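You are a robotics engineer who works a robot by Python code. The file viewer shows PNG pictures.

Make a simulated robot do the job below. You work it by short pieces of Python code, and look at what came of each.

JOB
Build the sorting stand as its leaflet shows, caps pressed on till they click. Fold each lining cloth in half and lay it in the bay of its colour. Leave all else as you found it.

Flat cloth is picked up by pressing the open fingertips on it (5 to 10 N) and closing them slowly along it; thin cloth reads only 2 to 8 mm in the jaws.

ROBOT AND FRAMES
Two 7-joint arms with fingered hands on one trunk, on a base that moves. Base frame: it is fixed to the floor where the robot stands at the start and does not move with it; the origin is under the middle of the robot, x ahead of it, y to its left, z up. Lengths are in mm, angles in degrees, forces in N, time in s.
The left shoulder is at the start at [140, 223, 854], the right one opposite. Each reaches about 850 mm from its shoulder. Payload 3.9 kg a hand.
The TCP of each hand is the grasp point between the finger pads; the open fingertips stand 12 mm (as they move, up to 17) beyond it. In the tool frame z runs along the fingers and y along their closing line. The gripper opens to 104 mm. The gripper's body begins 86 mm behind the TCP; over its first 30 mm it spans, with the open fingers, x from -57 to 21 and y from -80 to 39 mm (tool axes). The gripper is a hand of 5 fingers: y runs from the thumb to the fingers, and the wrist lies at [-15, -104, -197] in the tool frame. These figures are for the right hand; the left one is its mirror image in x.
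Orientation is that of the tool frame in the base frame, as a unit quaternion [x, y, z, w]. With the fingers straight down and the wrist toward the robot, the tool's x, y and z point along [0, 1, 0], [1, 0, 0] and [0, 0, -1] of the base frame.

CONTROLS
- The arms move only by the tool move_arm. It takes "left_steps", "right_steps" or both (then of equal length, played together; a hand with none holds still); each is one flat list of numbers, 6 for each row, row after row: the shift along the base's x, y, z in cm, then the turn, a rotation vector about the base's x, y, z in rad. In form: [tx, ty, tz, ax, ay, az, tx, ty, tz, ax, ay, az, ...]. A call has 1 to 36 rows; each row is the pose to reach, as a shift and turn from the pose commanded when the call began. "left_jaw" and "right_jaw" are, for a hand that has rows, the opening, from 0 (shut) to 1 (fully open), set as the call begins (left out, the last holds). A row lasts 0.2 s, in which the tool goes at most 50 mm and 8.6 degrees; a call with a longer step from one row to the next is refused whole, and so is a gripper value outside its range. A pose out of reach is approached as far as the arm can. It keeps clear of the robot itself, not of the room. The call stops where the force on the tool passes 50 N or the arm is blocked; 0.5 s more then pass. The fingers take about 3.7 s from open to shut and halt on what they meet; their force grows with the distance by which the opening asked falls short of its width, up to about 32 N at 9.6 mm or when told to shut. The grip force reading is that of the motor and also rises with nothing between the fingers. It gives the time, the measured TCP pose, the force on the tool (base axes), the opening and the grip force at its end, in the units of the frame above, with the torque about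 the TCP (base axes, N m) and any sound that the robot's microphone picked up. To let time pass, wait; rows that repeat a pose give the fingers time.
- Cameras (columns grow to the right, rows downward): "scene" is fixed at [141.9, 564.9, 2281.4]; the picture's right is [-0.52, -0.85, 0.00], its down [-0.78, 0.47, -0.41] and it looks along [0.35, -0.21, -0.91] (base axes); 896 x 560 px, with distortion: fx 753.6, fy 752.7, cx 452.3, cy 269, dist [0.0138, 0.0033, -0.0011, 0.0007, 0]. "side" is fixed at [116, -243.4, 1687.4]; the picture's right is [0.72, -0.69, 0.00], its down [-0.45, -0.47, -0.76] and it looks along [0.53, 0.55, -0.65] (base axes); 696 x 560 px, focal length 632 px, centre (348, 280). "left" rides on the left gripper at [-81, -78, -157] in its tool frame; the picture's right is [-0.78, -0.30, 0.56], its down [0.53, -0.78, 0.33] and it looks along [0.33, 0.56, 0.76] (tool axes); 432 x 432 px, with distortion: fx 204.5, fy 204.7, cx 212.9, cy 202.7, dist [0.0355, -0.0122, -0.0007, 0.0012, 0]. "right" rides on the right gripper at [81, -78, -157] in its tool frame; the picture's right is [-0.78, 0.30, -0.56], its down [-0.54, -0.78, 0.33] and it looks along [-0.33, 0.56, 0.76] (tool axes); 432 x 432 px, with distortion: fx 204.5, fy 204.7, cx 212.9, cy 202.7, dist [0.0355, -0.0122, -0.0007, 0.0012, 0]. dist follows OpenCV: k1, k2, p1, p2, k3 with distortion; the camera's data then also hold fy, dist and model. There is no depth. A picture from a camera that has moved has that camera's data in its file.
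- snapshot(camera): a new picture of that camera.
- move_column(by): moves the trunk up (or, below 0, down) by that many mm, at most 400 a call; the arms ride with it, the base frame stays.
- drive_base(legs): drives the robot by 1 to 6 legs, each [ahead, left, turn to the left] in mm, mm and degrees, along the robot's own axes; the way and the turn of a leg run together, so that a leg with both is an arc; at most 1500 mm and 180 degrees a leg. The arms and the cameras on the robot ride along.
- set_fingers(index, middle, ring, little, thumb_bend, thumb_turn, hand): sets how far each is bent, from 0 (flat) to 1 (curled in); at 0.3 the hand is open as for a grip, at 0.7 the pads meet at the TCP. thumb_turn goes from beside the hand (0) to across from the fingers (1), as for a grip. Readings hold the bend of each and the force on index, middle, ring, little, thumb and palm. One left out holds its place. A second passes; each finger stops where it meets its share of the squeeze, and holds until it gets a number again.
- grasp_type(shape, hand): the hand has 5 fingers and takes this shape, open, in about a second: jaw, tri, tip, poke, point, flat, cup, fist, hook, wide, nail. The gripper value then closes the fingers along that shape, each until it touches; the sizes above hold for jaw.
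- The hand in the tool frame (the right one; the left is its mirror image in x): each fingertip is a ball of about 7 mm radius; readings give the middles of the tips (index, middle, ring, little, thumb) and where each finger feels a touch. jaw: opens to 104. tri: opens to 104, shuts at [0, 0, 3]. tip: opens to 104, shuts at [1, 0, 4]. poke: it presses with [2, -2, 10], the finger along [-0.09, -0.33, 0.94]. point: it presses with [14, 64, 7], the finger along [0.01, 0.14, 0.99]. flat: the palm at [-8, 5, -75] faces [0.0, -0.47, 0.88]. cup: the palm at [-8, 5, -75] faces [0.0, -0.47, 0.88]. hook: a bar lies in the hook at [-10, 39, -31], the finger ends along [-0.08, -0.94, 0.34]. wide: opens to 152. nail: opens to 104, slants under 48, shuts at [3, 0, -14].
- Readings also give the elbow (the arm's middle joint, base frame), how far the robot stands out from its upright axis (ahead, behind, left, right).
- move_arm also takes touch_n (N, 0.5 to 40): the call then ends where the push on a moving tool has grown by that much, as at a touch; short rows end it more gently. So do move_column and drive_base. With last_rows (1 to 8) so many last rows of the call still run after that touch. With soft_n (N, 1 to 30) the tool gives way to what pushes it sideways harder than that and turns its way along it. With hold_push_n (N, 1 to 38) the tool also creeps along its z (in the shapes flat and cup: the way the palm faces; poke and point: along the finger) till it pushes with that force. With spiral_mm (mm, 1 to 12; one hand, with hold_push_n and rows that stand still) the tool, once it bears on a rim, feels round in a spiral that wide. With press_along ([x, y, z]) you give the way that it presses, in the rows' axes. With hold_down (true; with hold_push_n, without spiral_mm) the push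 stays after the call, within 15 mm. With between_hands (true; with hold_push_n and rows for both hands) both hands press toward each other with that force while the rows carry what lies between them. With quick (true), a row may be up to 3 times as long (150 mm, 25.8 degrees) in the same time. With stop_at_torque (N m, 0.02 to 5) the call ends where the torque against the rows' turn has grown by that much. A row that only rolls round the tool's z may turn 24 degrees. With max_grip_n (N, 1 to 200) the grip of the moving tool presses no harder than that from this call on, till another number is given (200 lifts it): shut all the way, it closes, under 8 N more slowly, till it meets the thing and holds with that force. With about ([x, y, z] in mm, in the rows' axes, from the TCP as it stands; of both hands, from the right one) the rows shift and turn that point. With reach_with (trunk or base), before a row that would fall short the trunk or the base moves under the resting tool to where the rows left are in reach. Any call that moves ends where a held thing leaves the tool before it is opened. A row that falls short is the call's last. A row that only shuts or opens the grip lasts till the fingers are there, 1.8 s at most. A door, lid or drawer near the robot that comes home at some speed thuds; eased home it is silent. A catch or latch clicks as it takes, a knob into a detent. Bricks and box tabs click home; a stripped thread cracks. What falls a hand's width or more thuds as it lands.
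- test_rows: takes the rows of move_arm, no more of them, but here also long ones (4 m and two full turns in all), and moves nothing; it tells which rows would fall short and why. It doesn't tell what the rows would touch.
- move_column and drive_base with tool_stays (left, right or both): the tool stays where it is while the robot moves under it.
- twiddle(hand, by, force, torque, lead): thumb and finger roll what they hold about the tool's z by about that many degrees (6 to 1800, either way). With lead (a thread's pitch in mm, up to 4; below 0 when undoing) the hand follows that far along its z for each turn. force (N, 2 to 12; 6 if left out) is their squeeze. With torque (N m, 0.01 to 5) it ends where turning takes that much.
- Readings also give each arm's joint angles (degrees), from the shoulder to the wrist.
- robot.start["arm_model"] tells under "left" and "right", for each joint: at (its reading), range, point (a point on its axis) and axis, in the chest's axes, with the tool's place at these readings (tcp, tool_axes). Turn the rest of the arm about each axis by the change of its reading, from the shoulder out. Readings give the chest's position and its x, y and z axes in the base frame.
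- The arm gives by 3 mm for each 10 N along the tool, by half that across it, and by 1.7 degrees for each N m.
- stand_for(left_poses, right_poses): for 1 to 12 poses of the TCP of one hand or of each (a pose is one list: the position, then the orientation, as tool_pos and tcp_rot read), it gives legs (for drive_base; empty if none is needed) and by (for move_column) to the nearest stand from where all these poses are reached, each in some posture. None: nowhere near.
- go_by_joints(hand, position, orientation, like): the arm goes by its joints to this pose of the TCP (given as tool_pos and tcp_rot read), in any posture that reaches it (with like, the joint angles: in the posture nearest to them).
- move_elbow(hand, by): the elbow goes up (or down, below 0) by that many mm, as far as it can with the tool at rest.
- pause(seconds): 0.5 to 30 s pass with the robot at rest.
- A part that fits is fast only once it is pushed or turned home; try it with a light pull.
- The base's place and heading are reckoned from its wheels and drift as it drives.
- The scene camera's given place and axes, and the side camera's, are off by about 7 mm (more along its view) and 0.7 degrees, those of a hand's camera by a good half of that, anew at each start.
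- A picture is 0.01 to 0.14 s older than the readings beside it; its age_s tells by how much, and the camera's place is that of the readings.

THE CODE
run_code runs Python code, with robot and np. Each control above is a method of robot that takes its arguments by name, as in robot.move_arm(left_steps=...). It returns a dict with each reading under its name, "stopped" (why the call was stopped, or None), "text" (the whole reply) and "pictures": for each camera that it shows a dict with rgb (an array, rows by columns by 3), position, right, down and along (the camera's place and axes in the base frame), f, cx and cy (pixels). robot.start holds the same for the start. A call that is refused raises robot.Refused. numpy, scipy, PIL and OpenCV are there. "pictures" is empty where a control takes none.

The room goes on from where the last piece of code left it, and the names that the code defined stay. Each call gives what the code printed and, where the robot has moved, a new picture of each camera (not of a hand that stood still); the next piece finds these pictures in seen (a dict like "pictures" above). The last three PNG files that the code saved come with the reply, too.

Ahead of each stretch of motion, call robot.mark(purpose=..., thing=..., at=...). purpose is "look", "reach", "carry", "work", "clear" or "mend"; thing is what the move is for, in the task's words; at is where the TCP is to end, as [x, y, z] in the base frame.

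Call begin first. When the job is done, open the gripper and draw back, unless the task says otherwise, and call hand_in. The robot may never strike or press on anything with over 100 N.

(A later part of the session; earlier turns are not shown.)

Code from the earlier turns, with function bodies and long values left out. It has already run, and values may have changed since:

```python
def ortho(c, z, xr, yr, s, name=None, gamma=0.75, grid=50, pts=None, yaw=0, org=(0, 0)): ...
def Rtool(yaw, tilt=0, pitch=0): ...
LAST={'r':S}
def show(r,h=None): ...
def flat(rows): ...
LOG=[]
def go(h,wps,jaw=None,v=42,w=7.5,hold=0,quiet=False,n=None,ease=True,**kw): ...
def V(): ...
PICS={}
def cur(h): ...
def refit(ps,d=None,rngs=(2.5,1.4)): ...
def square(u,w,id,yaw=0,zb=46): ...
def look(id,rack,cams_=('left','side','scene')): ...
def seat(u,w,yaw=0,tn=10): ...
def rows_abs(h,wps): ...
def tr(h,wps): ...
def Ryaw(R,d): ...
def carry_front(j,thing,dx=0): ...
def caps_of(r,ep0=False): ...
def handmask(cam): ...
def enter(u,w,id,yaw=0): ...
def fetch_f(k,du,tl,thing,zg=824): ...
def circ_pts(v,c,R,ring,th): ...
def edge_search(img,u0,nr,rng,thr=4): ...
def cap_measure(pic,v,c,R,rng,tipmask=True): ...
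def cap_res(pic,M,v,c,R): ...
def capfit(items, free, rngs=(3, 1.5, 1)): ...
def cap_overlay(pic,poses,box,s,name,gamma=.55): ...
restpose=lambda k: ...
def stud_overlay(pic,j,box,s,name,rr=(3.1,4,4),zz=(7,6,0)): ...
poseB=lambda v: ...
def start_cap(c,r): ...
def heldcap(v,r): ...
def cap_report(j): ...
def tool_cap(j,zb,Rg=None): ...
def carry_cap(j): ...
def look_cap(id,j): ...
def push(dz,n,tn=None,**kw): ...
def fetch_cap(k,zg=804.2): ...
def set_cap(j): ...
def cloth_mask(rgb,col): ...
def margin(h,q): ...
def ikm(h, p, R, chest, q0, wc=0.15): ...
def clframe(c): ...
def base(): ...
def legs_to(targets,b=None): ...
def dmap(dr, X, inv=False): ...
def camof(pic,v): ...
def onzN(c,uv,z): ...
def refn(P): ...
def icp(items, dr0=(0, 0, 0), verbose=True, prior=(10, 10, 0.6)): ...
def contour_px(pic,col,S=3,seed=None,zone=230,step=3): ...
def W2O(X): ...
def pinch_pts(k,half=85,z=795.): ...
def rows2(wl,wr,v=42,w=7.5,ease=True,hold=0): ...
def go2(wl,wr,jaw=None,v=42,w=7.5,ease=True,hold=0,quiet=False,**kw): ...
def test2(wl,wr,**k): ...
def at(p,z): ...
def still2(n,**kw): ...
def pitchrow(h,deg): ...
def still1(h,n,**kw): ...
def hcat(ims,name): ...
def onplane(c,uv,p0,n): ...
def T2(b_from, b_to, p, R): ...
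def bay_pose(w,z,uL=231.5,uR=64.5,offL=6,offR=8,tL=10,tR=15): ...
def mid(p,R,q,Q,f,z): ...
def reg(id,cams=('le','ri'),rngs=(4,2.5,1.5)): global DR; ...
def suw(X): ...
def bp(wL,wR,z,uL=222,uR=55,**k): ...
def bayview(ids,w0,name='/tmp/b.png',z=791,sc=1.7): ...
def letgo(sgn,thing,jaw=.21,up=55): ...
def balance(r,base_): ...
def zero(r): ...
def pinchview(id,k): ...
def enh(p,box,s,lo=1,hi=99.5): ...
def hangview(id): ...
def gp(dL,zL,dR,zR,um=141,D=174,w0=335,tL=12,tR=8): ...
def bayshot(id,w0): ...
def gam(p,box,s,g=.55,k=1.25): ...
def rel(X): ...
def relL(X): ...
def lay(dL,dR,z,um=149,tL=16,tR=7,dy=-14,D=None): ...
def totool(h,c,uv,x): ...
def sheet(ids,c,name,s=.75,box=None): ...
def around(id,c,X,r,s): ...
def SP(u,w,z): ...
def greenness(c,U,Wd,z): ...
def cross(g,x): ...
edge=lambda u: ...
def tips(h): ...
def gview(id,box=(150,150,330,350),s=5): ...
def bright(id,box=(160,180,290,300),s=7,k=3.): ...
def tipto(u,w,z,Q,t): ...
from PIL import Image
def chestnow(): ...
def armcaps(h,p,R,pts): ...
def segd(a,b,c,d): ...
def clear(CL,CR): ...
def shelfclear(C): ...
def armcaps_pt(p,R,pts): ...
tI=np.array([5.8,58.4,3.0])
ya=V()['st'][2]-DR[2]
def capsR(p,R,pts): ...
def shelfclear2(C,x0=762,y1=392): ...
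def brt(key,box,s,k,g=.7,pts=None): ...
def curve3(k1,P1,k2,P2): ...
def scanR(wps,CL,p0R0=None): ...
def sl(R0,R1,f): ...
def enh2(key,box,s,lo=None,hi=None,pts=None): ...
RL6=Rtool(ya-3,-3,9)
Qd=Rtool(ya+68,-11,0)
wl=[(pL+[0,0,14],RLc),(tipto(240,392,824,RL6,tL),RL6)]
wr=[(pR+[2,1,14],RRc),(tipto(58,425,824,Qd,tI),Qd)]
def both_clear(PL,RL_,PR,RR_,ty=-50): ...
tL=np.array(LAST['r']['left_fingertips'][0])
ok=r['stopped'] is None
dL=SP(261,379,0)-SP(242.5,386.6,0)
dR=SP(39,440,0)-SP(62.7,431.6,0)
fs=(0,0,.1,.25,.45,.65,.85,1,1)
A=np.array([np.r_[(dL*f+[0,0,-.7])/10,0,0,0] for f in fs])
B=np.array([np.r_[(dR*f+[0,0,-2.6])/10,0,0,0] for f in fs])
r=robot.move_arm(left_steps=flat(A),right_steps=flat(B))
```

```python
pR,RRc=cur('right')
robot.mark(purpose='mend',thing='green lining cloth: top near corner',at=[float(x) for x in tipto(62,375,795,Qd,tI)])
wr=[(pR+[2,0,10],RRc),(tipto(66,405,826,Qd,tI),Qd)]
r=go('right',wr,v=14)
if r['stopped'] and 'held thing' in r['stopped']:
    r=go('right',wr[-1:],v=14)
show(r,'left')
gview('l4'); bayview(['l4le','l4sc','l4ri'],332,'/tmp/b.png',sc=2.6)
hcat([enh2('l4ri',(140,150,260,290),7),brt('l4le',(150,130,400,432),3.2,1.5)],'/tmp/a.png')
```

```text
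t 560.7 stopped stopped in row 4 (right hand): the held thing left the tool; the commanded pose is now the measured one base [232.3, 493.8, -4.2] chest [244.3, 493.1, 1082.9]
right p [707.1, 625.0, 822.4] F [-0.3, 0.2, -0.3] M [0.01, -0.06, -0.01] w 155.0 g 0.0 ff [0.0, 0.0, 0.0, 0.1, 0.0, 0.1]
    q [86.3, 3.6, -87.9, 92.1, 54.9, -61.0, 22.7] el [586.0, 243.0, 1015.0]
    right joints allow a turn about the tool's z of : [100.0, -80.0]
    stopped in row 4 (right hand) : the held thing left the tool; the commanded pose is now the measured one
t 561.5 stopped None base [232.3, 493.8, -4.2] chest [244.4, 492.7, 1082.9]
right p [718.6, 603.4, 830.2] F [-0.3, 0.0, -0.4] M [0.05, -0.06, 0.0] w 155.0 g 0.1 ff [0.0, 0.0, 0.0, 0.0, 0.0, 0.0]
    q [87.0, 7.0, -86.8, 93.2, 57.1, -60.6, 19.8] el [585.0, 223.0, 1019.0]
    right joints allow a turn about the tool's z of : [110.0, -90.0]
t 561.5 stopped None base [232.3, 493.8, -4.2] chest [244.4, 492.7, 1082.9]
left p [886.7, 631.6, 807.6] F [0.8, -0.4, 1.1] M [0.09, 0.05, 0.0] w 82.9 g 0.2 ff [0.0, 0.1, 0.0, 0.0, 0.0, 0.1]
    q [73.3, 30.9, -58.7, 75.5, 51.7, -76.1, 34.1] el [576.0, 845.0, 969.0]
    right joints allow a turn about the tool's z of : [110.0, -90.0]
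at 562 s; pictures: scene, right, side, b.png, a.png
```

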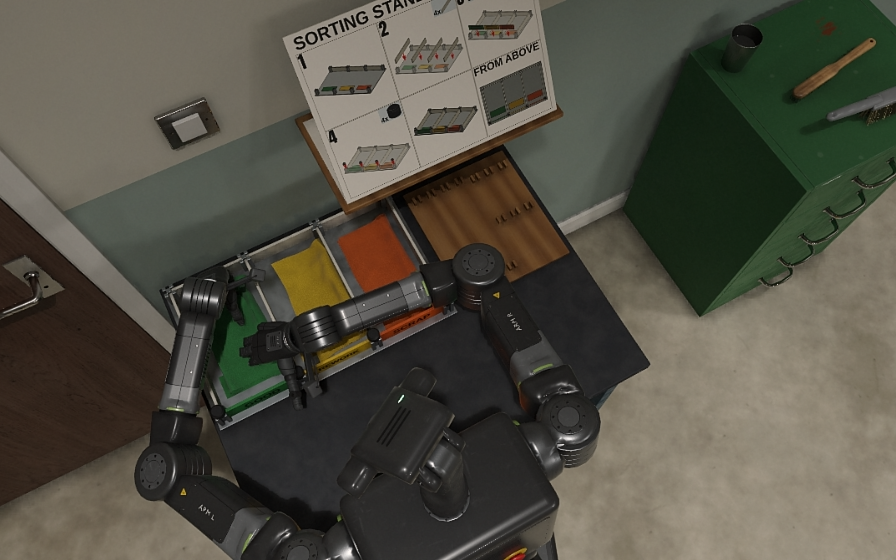

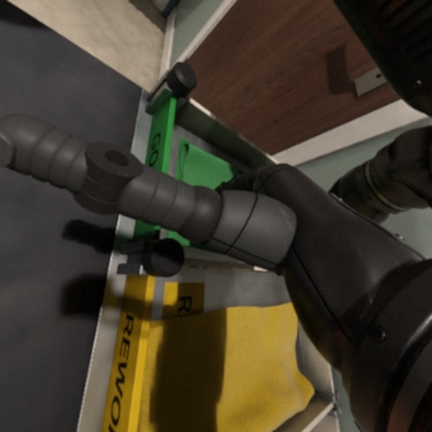

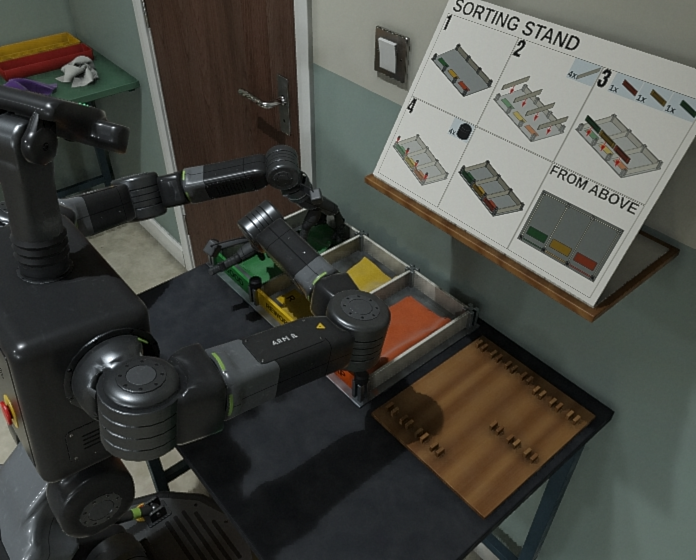

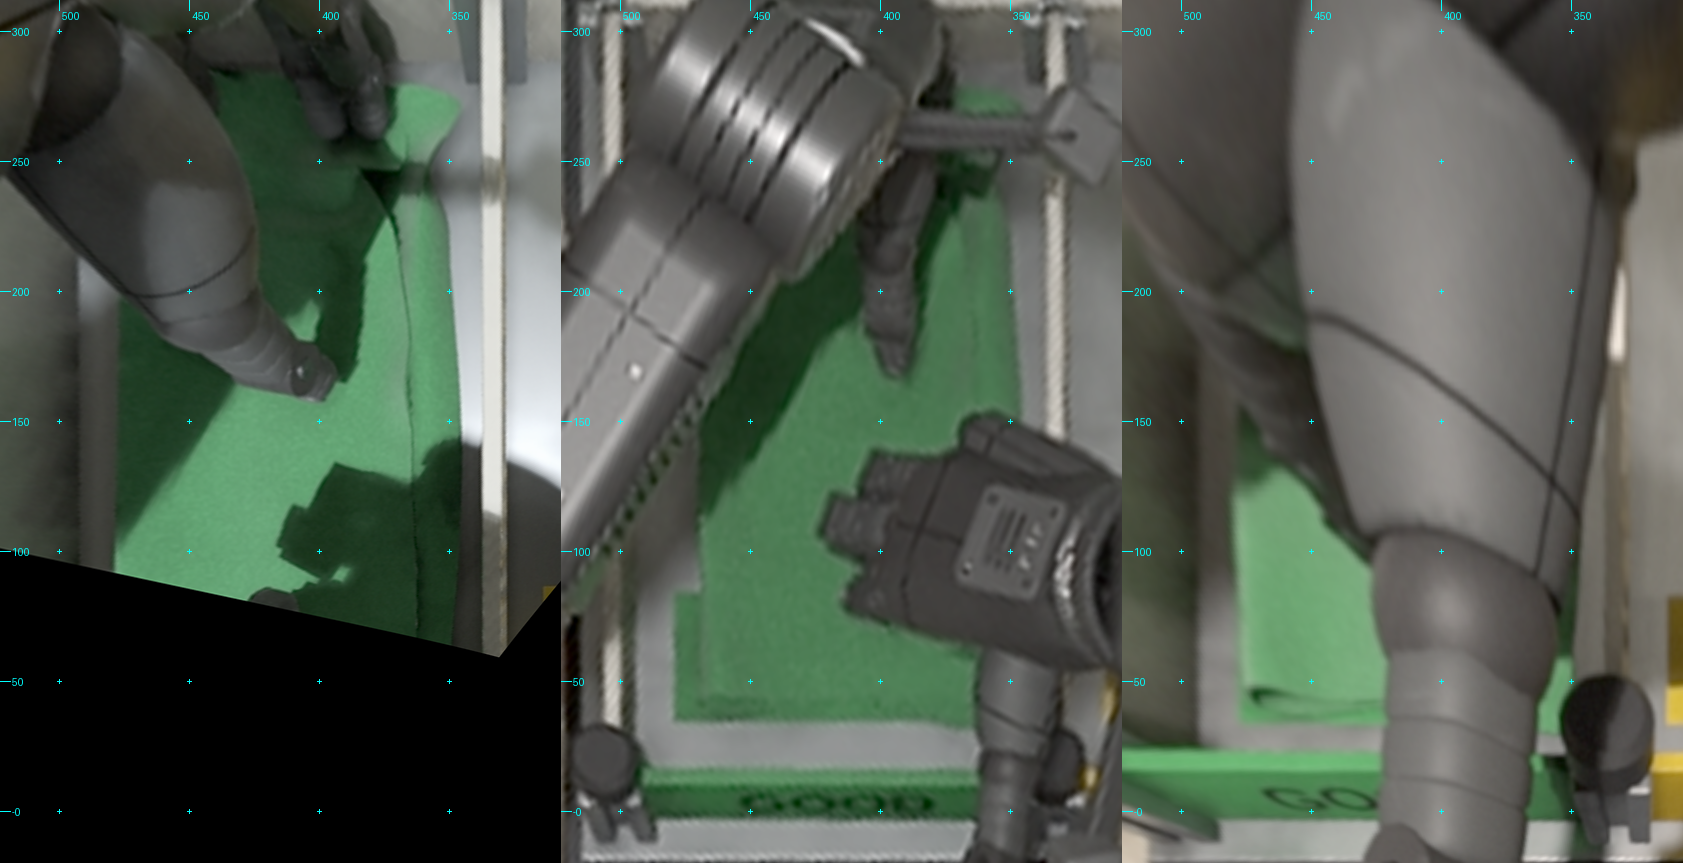

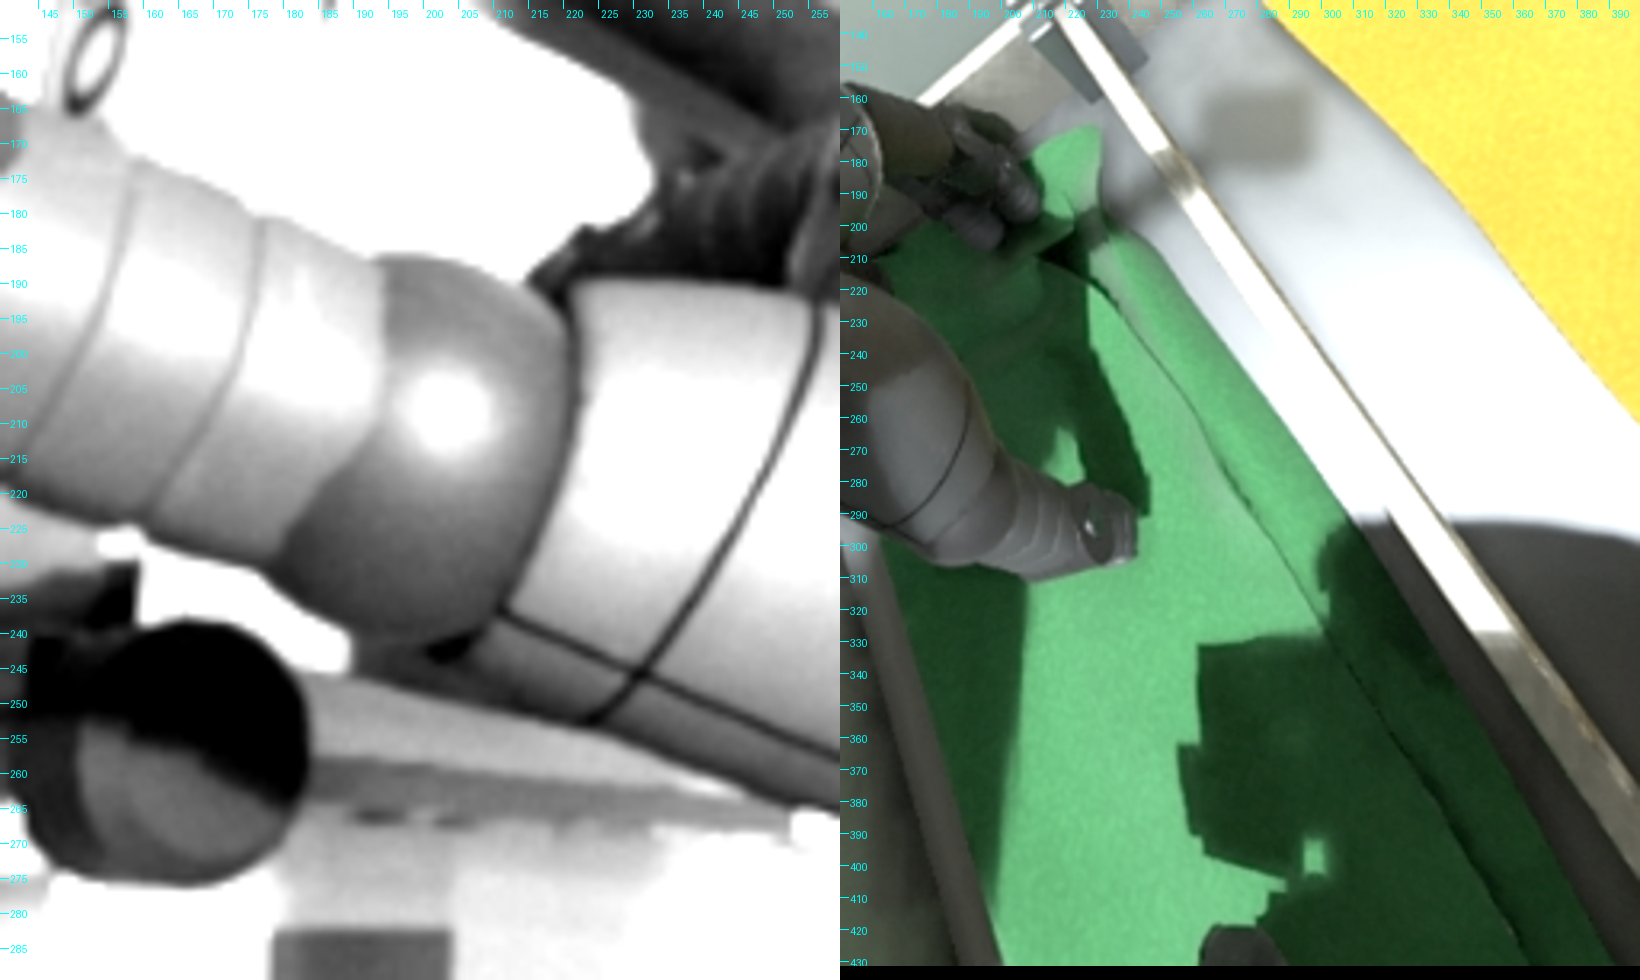

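```python
gs=[np.asarray(PICS['l4sc']['pic']['rgb']).astype(float)]
for i in range(5):
    r_=robot.snapshot(camera='scene'); gs.append(np.asarray(r_['pictures']['scene']['rgb']).astype(float))
v=V(); s=v['st']; c=dict(camof(PICS['l4sc'],v)); g=np.mean(gs,0)[...,1]
c['rgb']=np.repeat(np.clip((g-60)/(100-60),0,1)[...,None]*255,3,2).astype(np.uint8)
a=ortho(c,789,(10,110),(335,490),7,None,yaw=np.radians(s[2]),org=s[:2],gamma=1,grid=10); a.save('/tmp/a.png')
```

```text
at 562 s; pictures: a.png
```

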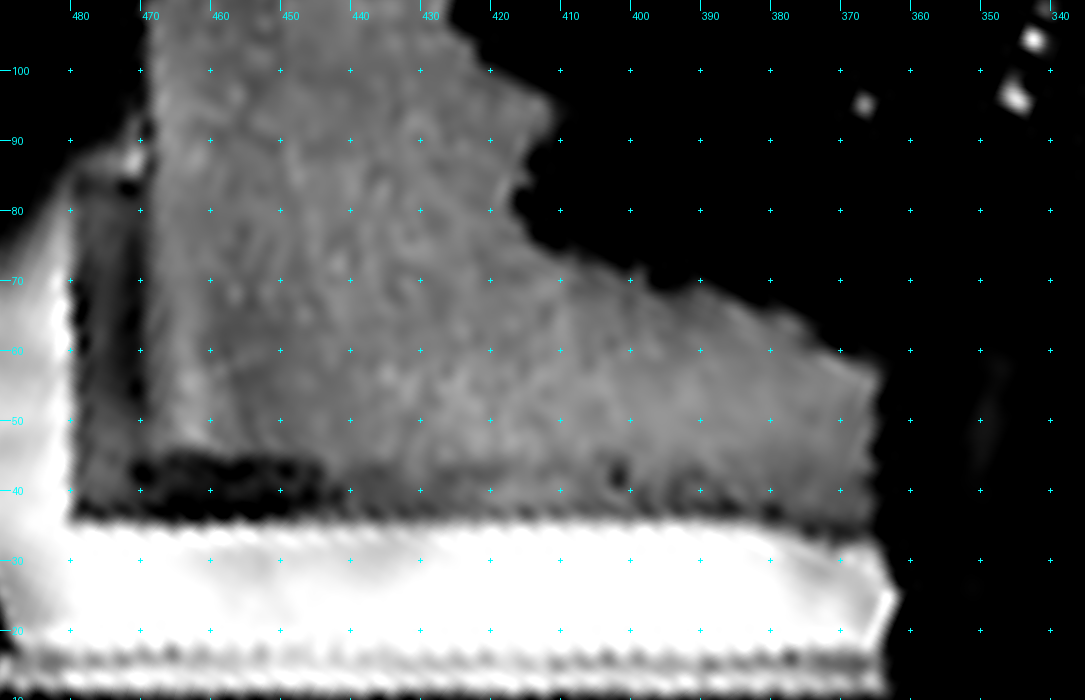

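```python
robot.mark(purpose='mend',thing='green lining cloth: pull the last kink flat',at=[float(x) for x in tipto(35,373,794,Qd,tI)])
pL,RLc=cur('left')
r=go2([(pL+[0,0,-1.0],RLc),(pL+[0,0,-2.0],RLc)],[(tipto(58,380,812,Qd,tI),Qd),(tipto(55,374,793.5,Qd,tI),Qd)],v=9,hold=1)
print(tips('left')[:2].round(1),tips('right')[:3].round(1))
if r['stopped'] is None and np.linalg.norm(r['right_contact_force'])<6:
    d=SP(35,373,0)-SP(55,374,0)
    rows=np.array([np.r_[d*f/10,0,0,0] for f in (0,.15,.4,.7,.92,1,1)])
    r=robot.move_arm(right_steps=flat(rows),hold_push_n=2.5); LOG.append(r); show(r); print(tips('right')[:2].round(1))
gview('l5'); bayview(['l5le','l5sc','l5ri'],332,'/tmp/b.png',sc=2.6)
hcat([brt('l5le',(150,130,330,330),5,1.5)],'/tmp/a.png')
```

```text
t 563.3 stopped None base [232.3, 493.8, -4.2] chest [243.7, 492.6, 1083.0]
left p [886.8, 631.7, 807.5] F [-0.2, -0.7, 3.3] M [0.09, -0.11, -0.01] w 83.2 g 0.0 ff [0.1, 0.0, 0.0, 0.0, 0.0, 0.0]
    q [73.2, 30.9, -58.7, 75.5, 51.6, -75.8, 34.1] el [575.9, 845.0, 968.0]
right p [704.9, 573.3, 798.5] F [-0.7, -0.1, 2.0] M [0.13, -0.07, 0.03] w 155.0 g 0.0 ff [0.0, 0.0, 0.0, 0.1, 0.1, 0.0]
    q [83.2, 12.6, -88.5, 98.9, 53.0, -58.7, 20.6] el [575.0, 192.0, 999.0]
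    left joints allow a turn about the tool's z of : [70.0, -90.0]
    right joints allow a turn about the tool's z of : [130.0, -110.0]
[[261.8 377.5 796.2]
 [261.9 395.6 795.9]] [[ 54.6 374.7 794.3]
 [ 70.1 368.6 796.4]
 [ 85.5 363.3 803.8]]
t 565.0 stopped None base [232.3, 493.8, -4.2] chest [243.7, 492.6, 1083.0]
left p [886.7, 631.7, 807.3] F [-0.6, -0.4, 3.5] M [0.08, -0.09, 0.0] w 83.4 g 0.0 ff [0.0, 0.1, 0.1, 0.0, 0.1, 0.0]
    q [73.2, 30.9, -58.7, 75.4, 51.5, -75.8, 34.1] el [575.9, 845.0, 968.0]
right p [686.0, 573.6, 796.4] F [1.8, 0.0, 4.1] M [0.26, -0.11, -0.09] w 156.5 g 0.1 ff [0.0, 0.0, 0.0, 0.0, 0.0, 0.0]
    q [82.1, 13.3, -88.7, 103.0, 49.9, -60.3, 24.2] el [572.0, 188.0, 993.0]
    right joints allow a turn about the tool's z of : [140.0, -120.0]
[[ 38.3 374.1 793.6]
 [ 51.4 367.4 794.8]]
at 565 s; pictures: scene, right, side, b.png, a.png
```

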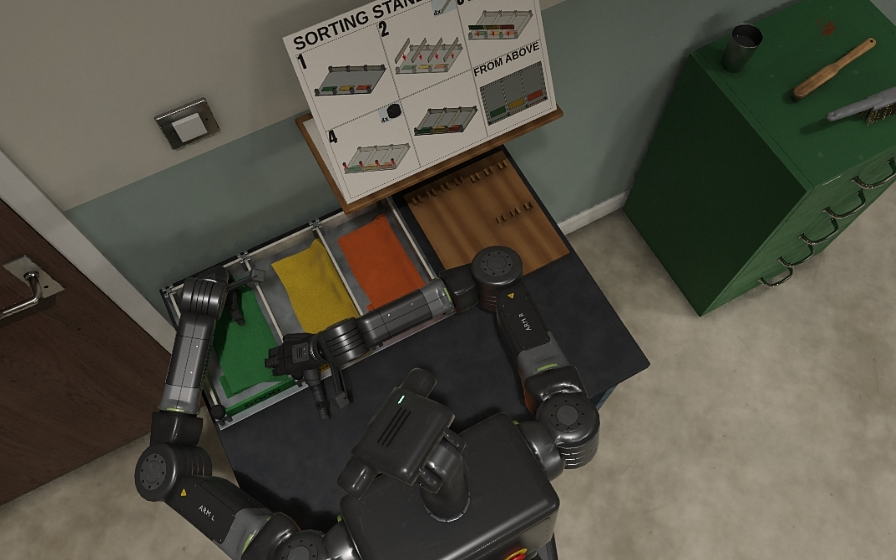

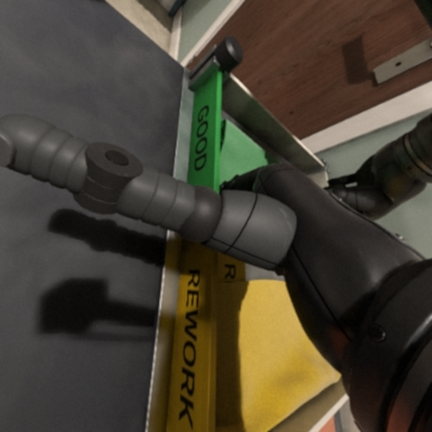

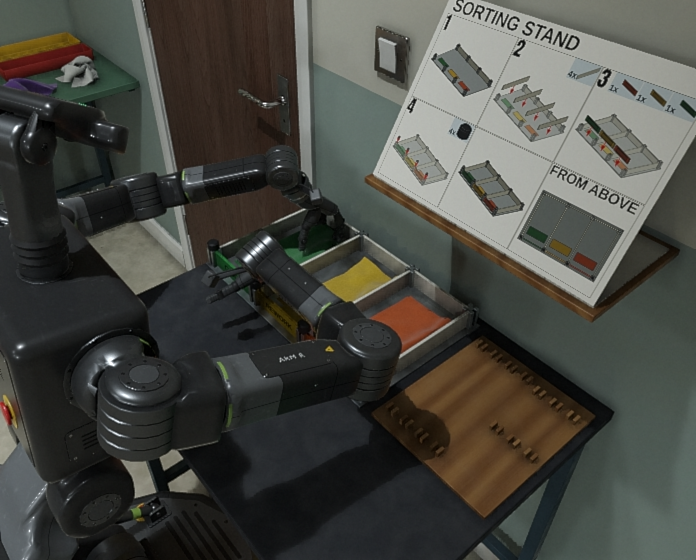

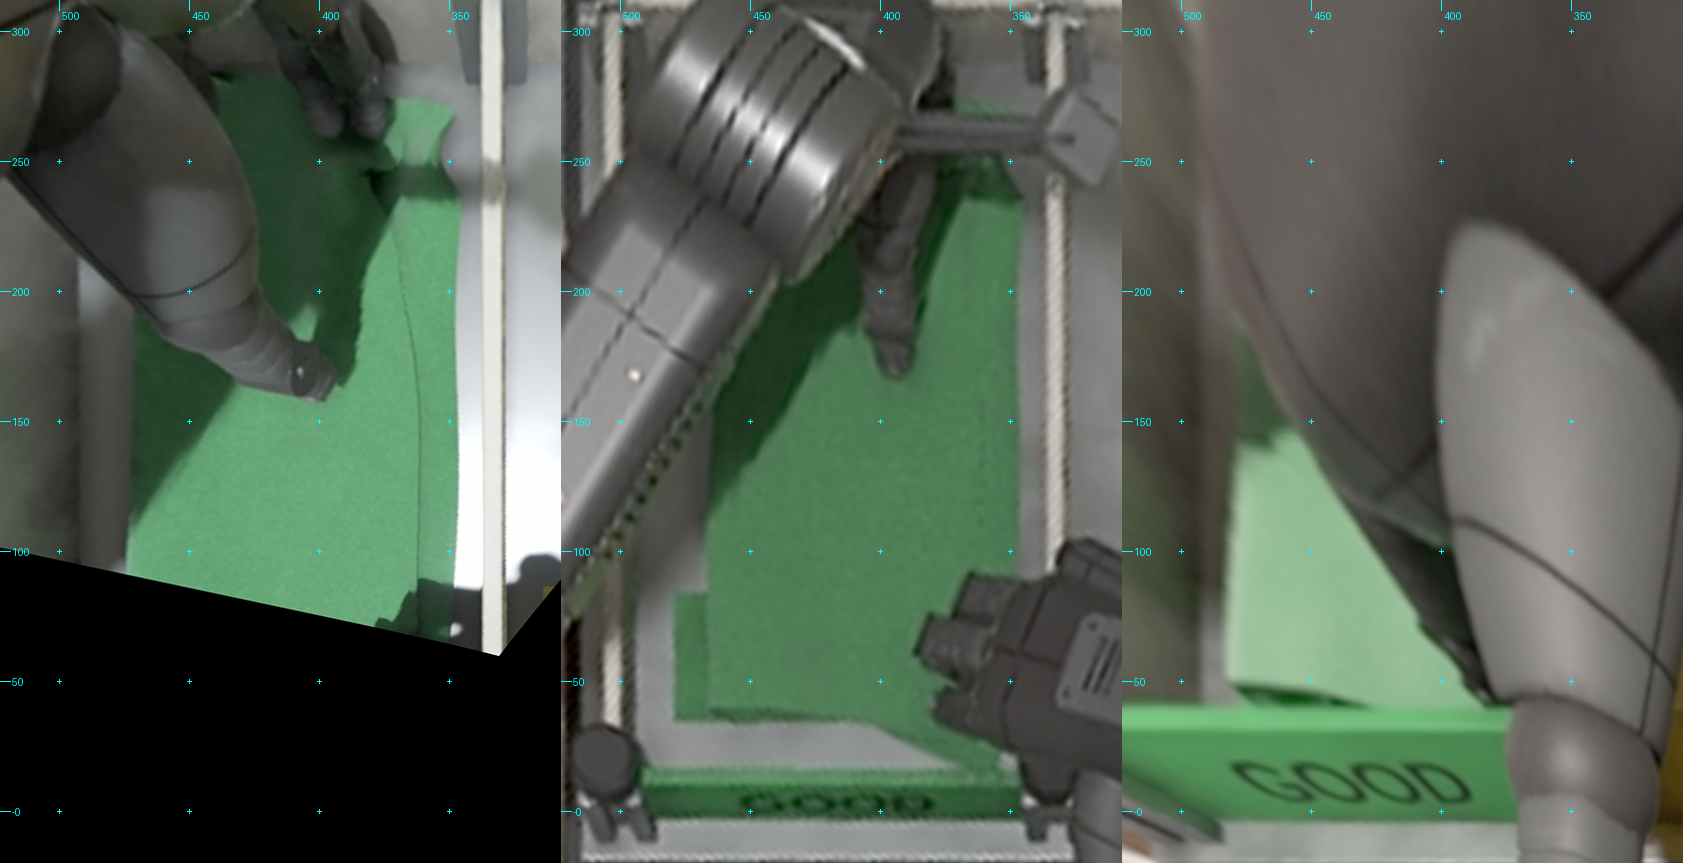

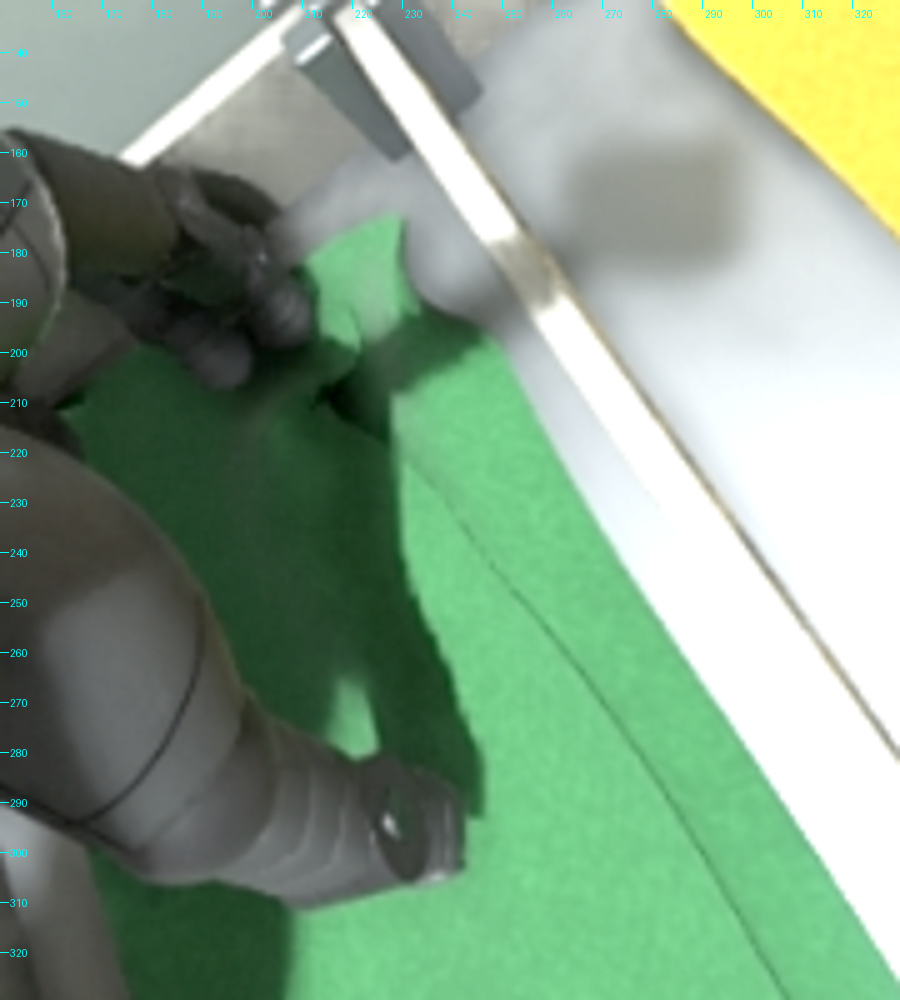

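```python
pL,RLc=cur('left'); pR,RRc=cur('right')
RLe=Rtool(ya-3,0,0); Qe=Rtool(ya+45,0,0)
wl=[(pL+[0,0,12],RLc),(tipto(248,385,845,RLc,tL),RLc),(tipto(190,440,905,RLe,tL),RLe)]
wr=[(pR+[3,0,12],RRc),(tipto(44,374,868,Qd,tI),Qd),(tipto(-20,270,905,Qe,tI),Qe)]
ch=chestnow(); r=LAST['r']; qR=np.array(r['right_joint angles']); qL=np.array(r['left_joint angles'])
for a,b in zip(wl,wr): print(both_clear(*a,*b))
robot.mark(purpose='clear',thing='green lining cloth',at=[float(x) for x in wl[-1][0]])
r=go2(wl,wr,v=22)
if r['stopped'] and 'held thing' in r['stopped']:
    r=go2(wl[1:],wr[1:],v=26)
print(tips('left')[:2].round(1),tips('right')[:3].round(1))
gview('l6'); bayview(['l6le','l6sc','l6ri'],332,'/tmp/b.png',sc=2.6)
hcat([brt('l6le',(170,110,432,432),3.2,1.3),brt('l6si',(190,170,490,410),3.5,1.3)],'/tmp/a.png')
```

```text
(0, 0, (np.float64(72.70153898962482), 'thumb', 'fing'))
(0, 0, (np.float64(55.97898927829088), 'thumb', 'fing'))
(0, 0, (np.float64(111.90586372326678), 'cam', 'fing'))
t 565.9 stopped stopped in row 3 (right hand): the held thing left the tool; the commanded pose is now the measured one base [232.3, 493.8, -4.2] chest [244.2, 492.9, 1082.9]
left p [880.7, 634.8, 838.1] F [0.4, 0.0, -0.2] M [-0.01, 0.04, -0.04] w 83.5 g 0.1 ff [0.0, 0.0, 0.0, 0.0, 0.0, 0.1]
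    q [75.3, 32.0, -57.3, 78.1, 53.1, -79.9, 34.5] el [578.0, 851.0, 980.0]
right p [690.9, 574.4, 844.9] F [-0.1, 0.2, -0.7] M [0.03, -0.03, 0.01] w 155.0 g 0.1 ff [0.0, 0.0, 0.0, 0.1, 0.1, 0.1]
    q [86.8, 12.9, -84.9, 103.4, 56.5, -64.2, 22.3] el [579.0, 190.0, 1020.0]
    left joints allow a turn about the tool's z of : [80.0, -100.0]
    right joints allow a turn about the tool's z of : [140.0, -110.0]
    stopped in row 3 (right hand) : the held thing left the tool; the commanded pose is now the measured one
t 567.8 stopped None base [232.3, 493.8, -4.2] chest [244.1, 493.0, 1082.5]
left p [818.8, 699.1, 909.5] F [0.5, -0.5, -0.1] M [0.08, 0.05, 0.0] w 83.5 g 0.0 ff [0.1, 0.0, 0.0, 0.1, 0.0, 0.0]
    q [73.2, 49.2, -51.2, 104.2, 53.7, -84.8, 40.0] el [525.0, 934.0, 996.0]
right p [603.5, 487.0, 907.3] F [0.3, 0.4, 0.1] M [-0.04, 0.05, 0.02] w 155.0 g 0.0 ff [0.0, 0.1, 0.1, 0.0, 0.0, 0.0]
    q [89.3, 27.5, -75.8, 130.1, 60.3, -81.6, 55.8] el [552.0, 111.0, 1039.0]
    left joints allow a turn about the tool's z of : [130.0, -160.0]
    right joints allow a turn about the tool's z of : [130.0, -220.0]
[[190.2 440.  904.9]
 [190.9 458.2 904.7]] [[-20.3 269.3 904.6]
 [ -7.6 258.5 903. ]
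 [  5.2 246.8 907.2]]
at 568 s; pictures: scene, right, left, side, b.png, a.png
```

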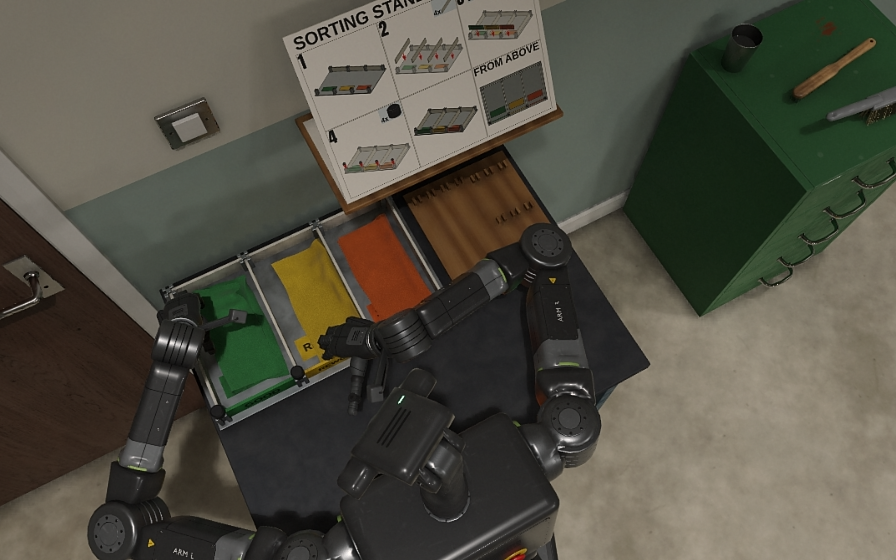

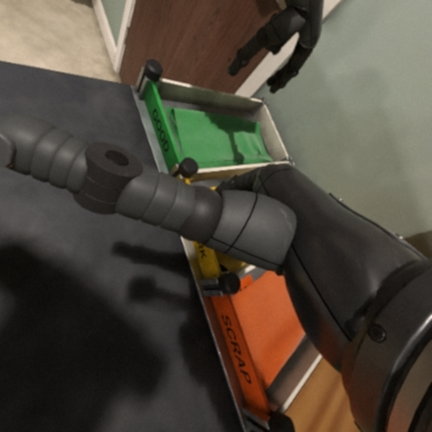

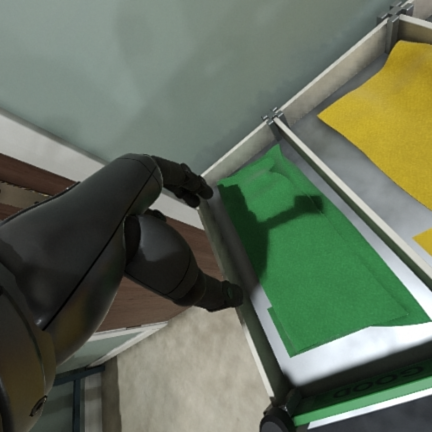

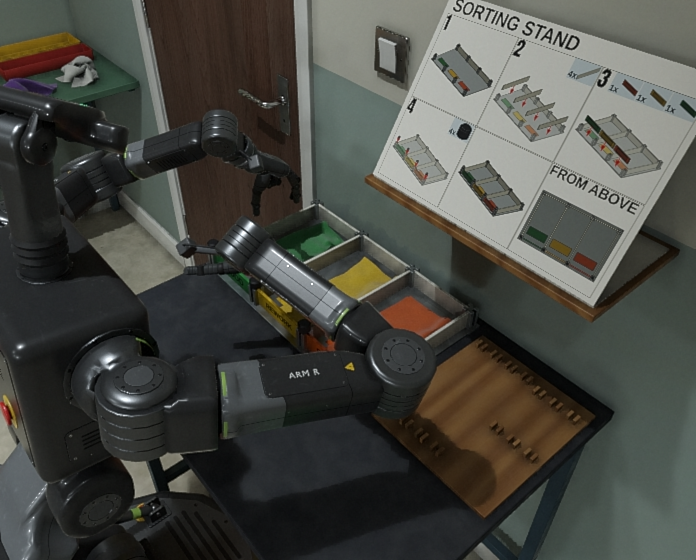

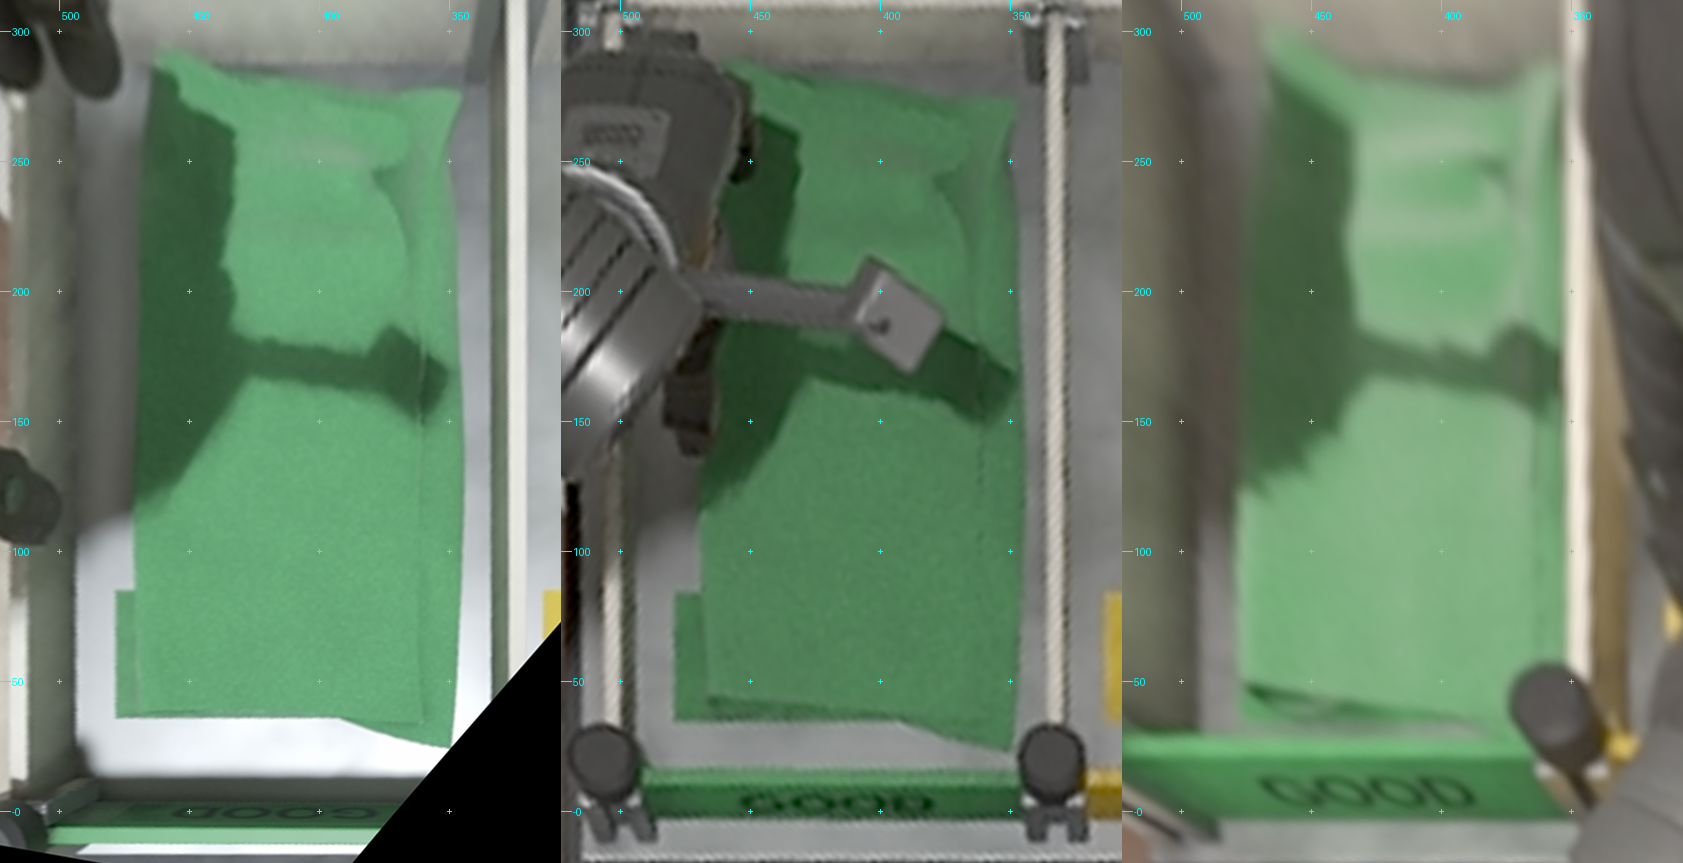

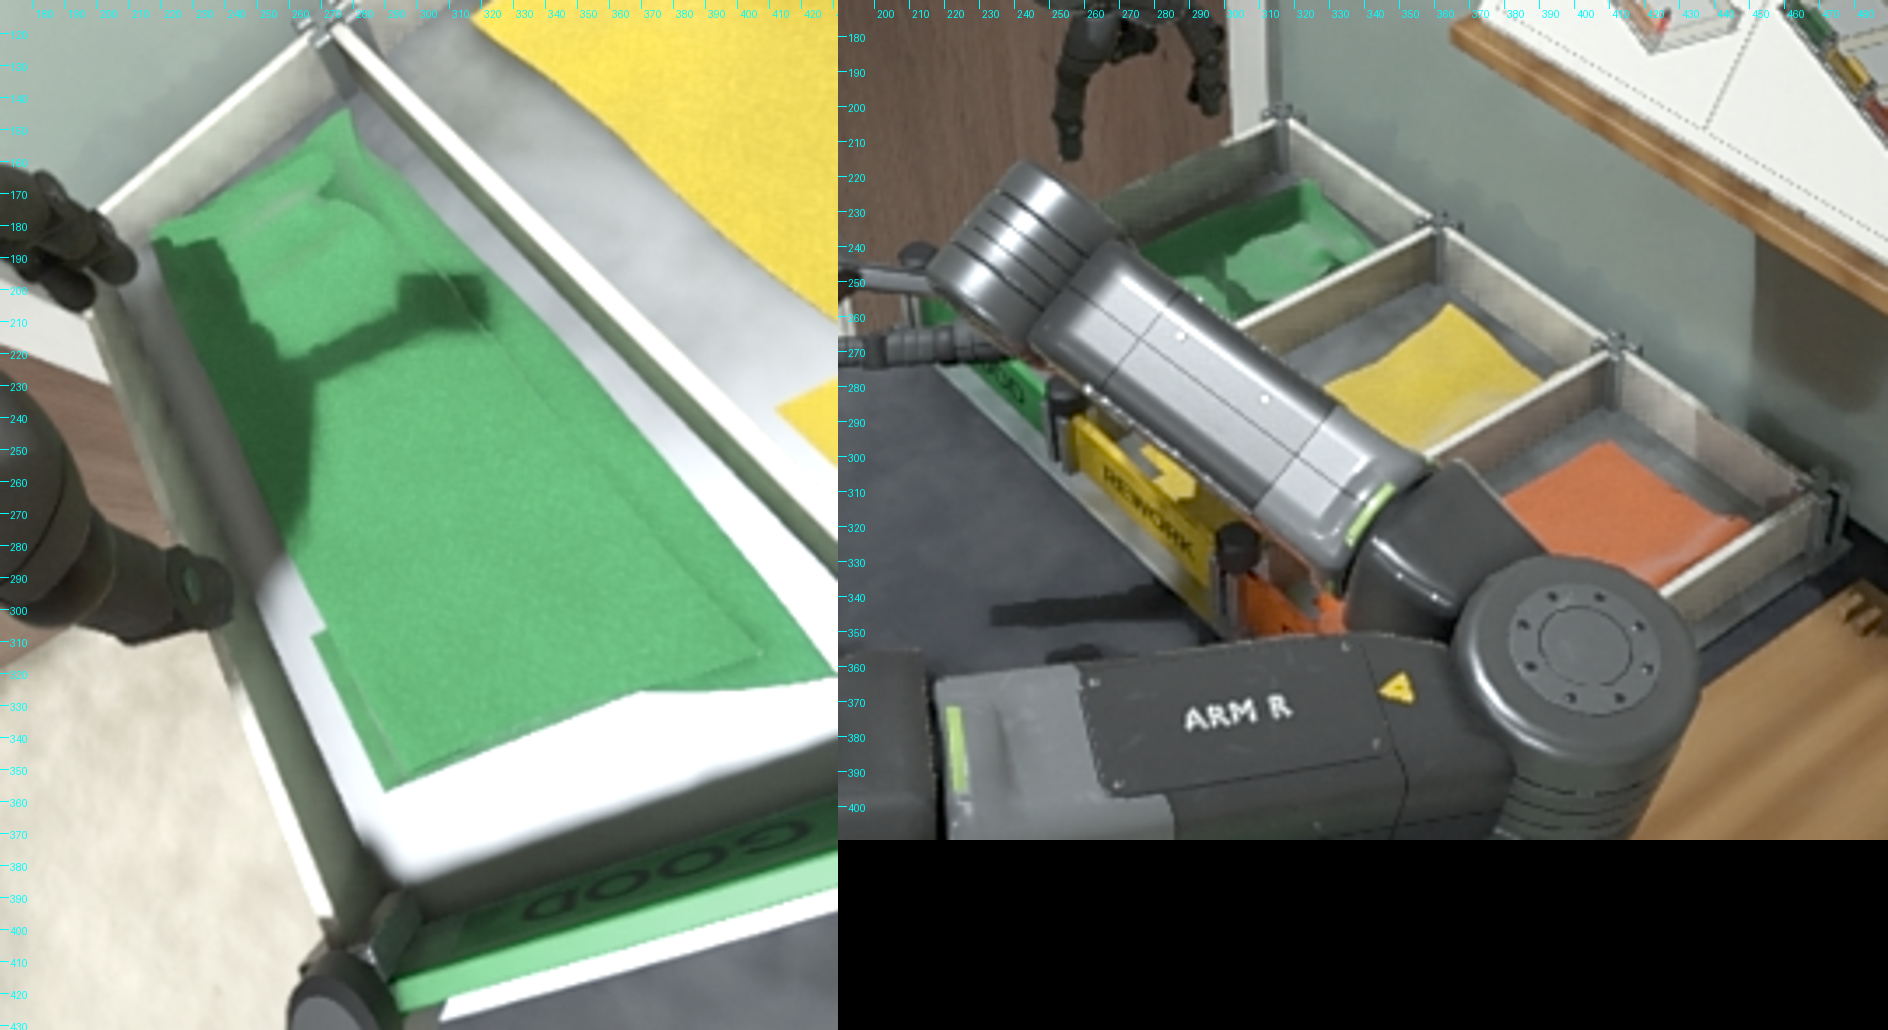

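```python
pL,RLc=cur('left'); pR,RRc=cur('right')
wl=[(SP(40,470,935),RLc),(SP(-80,490,945),RLc)]
wr=[(SP(-85,190,920),RRc),(SP(-120,130,935),RRc)]
t=test2(wl,wr,v=36)
if 'every row is in reach' in t['text']:
    robot.mark(purpose='clear',thing='sorting stand with its three cloths',at=[float(x) for x in wl[-1][0]])
    r=robot.grasp_type(shape='jaw',hand='right'); LOG.append(r); LAST['r']=r
    r=go2(wl,wr,jaw=1,v=36,hold=2)
    gview('m0'); v=V(); s=v['st']
    ortho(camof(PICS['m0sc'],v),800,(-30,330),(-40,540),2.6,'/tmp/b.png',yaw=np.radians(s[2]),org=s[:2],gamma=.6)
    hcat([Image.fromarray(np.asarray(robot.start['pictures']['scene']['rgb']).astype(np.uint8)),Image.fromarray(np.asarray(PICS['m0sc']['pic']['rgb']).astype(np.uint8))],'/tmp/a.png')
    hcat([Image.fromarray(np.asarray(robot.start['pictures']['side']['rgb']).astype(np.uint8)),Image.fromarray(np.asarray(PICS['m0si']['pic']['rgb']).astype(np.uint8))],'/tmp/c.png')
```

```text
8 rows: left hand would fall short: row 8 (row 8: joint 4 at its end (1 is at the shoulder); short by 15.0 mm and 0.0 degrees; the last pose is in reach with the trunk moved by -100.0 mm; with reach_with the robot looks for a place from which the rows are in reach)
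right hand would fall short: row 6, 7, 8 (row 6: joint 4 at its end (1 is at the shoulder); short by 7.0 mm and 0.0 degrees; the last pose is in reach with the trunk moved by -100.0 mm; with reach_with the robot looks for a place from which the rows are in reach)
left fingertips at the last pose, as now bent (base frame): [[647.0, 739.0, 941.0], [650.0, 756.0, 941.0], [596.0, 779.0, 1000.0], [597.0, 790.0, 1007.0], [551.0, 760.0, 942.0]]
at 568 s; pictures: scene, side
```

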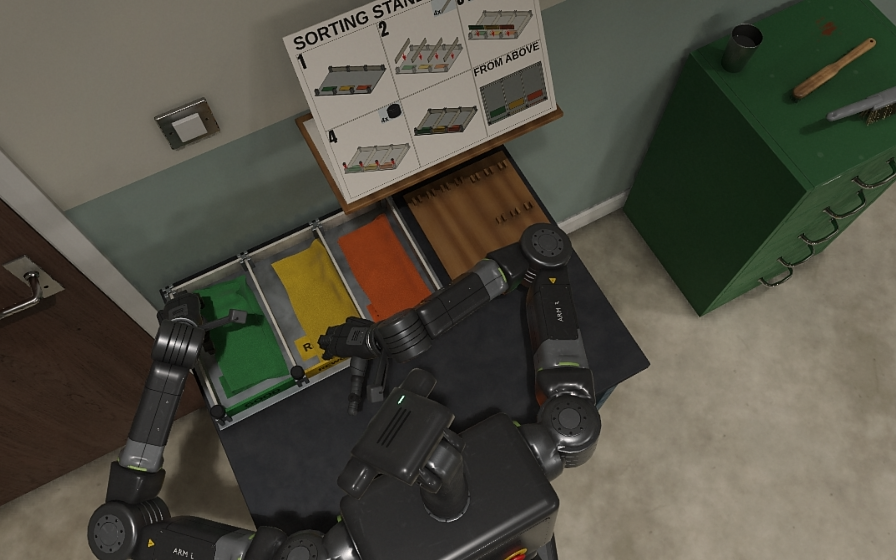

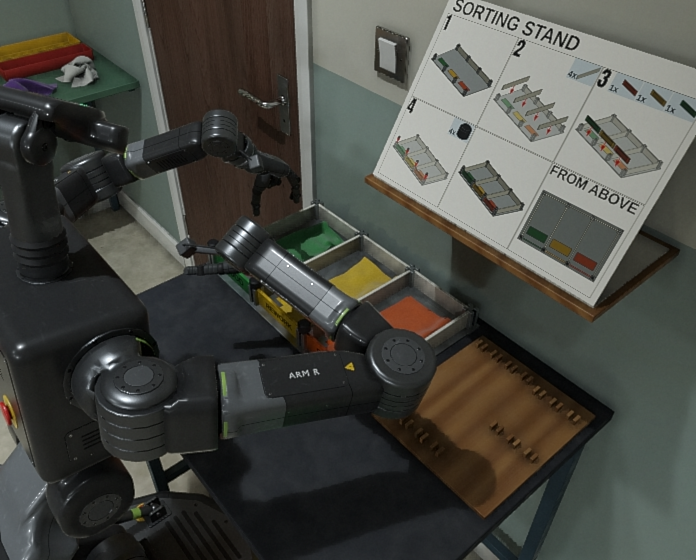

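```python
Qf=Rtool(ya+60,0,0)
wl=[(SP(50,465,932),RLc),(SP(-50,490,940),RLc)]
wr=[(SP(-78,212,917),sl(RRc,Qf,.5)),(SP(-90,190,925),Qf)]
t=test2(wl,wr,v=36)
if 'short' not in t['text'][:300]:
    robot.mark(purpose='clear',thing='sorting stand with its three cloths',at=[float(x) for x in wl[-1][0]])
    r=robot.grasp_type(shape='jaw',hand='right'); LOG.append(r); LAST['r']=r
    r=go2(wl,wr,jaw=1,v=36,hold=2)
    gview('m0'); v=V(); s=v['st']
    ortho(camof(PICS['m0sc'],v),800,(-30,330),(-40,540),2.6,'/tmp/b.png',yaw=np.radians(s[2]),org=s[:2],gamma=.6)
    hcat([Image.fromarray(np.asarray(robot.start['pictures']['scene']['rgb']).astype(np.uint8)),Image.fromarray(np.asarray(PICS['m0sc']['pic']['rgb']).astype(np.uint8))],'/tmp/a.png')
    hcat([Image.fromarray(np.asarray(robot.start['pictures']['side']['rgb']).astype(np.uint8)),Image.fromarray(np.asarray(PICS['m0si']['pic']['rgb']).astype(np.uint8))],'/tmp/c.png')
```

```text
7 rows: every row is in reach
left fingertips at the last pose, as now bent (base frame): [[676.0, 736.0, 936.0], [680.0, 754.0, 936.0], [626.0, 777.0, 995.0], [627.0, 788.0, 1002.0], [581.0, 758.0, 937.0]]
right fingertips at the last pose, as now bent (base frame): [[595.0, 507.0, 922.0], [610.0, 498.0, 921.0], [625.0, 490.0, 925.0], [588.0, 426.0, 986.0], [454.0, 481.0, 1013.0]]
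t 570.8 stopped None base [232.3, 493.8, -4.2] chest [243.1, 493.0, 1082.3]
left p [629.9, 751.1, 940.3] F [0.4, -0.2, -0.4] M [0.03, 0.01, -0.02] w 98.9 g 0.1 ff [0.0, 0.0, 0.0, 0.0, 0.1, 0.0]
    q [64.9, 82.1, -39.6, 141.4, 71.5, -82.6, 53.6] el [377.0, 1029.0, 1060.0]
right p [567.6, 455.8, 925.1] F [-0.1, 0.5, 0.1] M [-0.05, 0.0, 0.0] w 102.4 g 0.1 ff [0.1, 0.0, 0.0, 0.0, 0.0, 0.0]
    q [89.3, 36.7, -70.8, 135.9, 72.5, -75.3, 38.8] el [524.0, 67.0, 1045.0]
    left_mean force : [0.05, -0.16, -0.3]
    right_mean force : [-0.14, 0.3, 0.02]
    left joints allow a turn about the tool's z of : [230.0, -110.0]
    right joints allow a turn about the tool's z of : [160.0, -210.0]
at 571 s; pictures: scene, right, left, side, b.png, a.png, c.png
```

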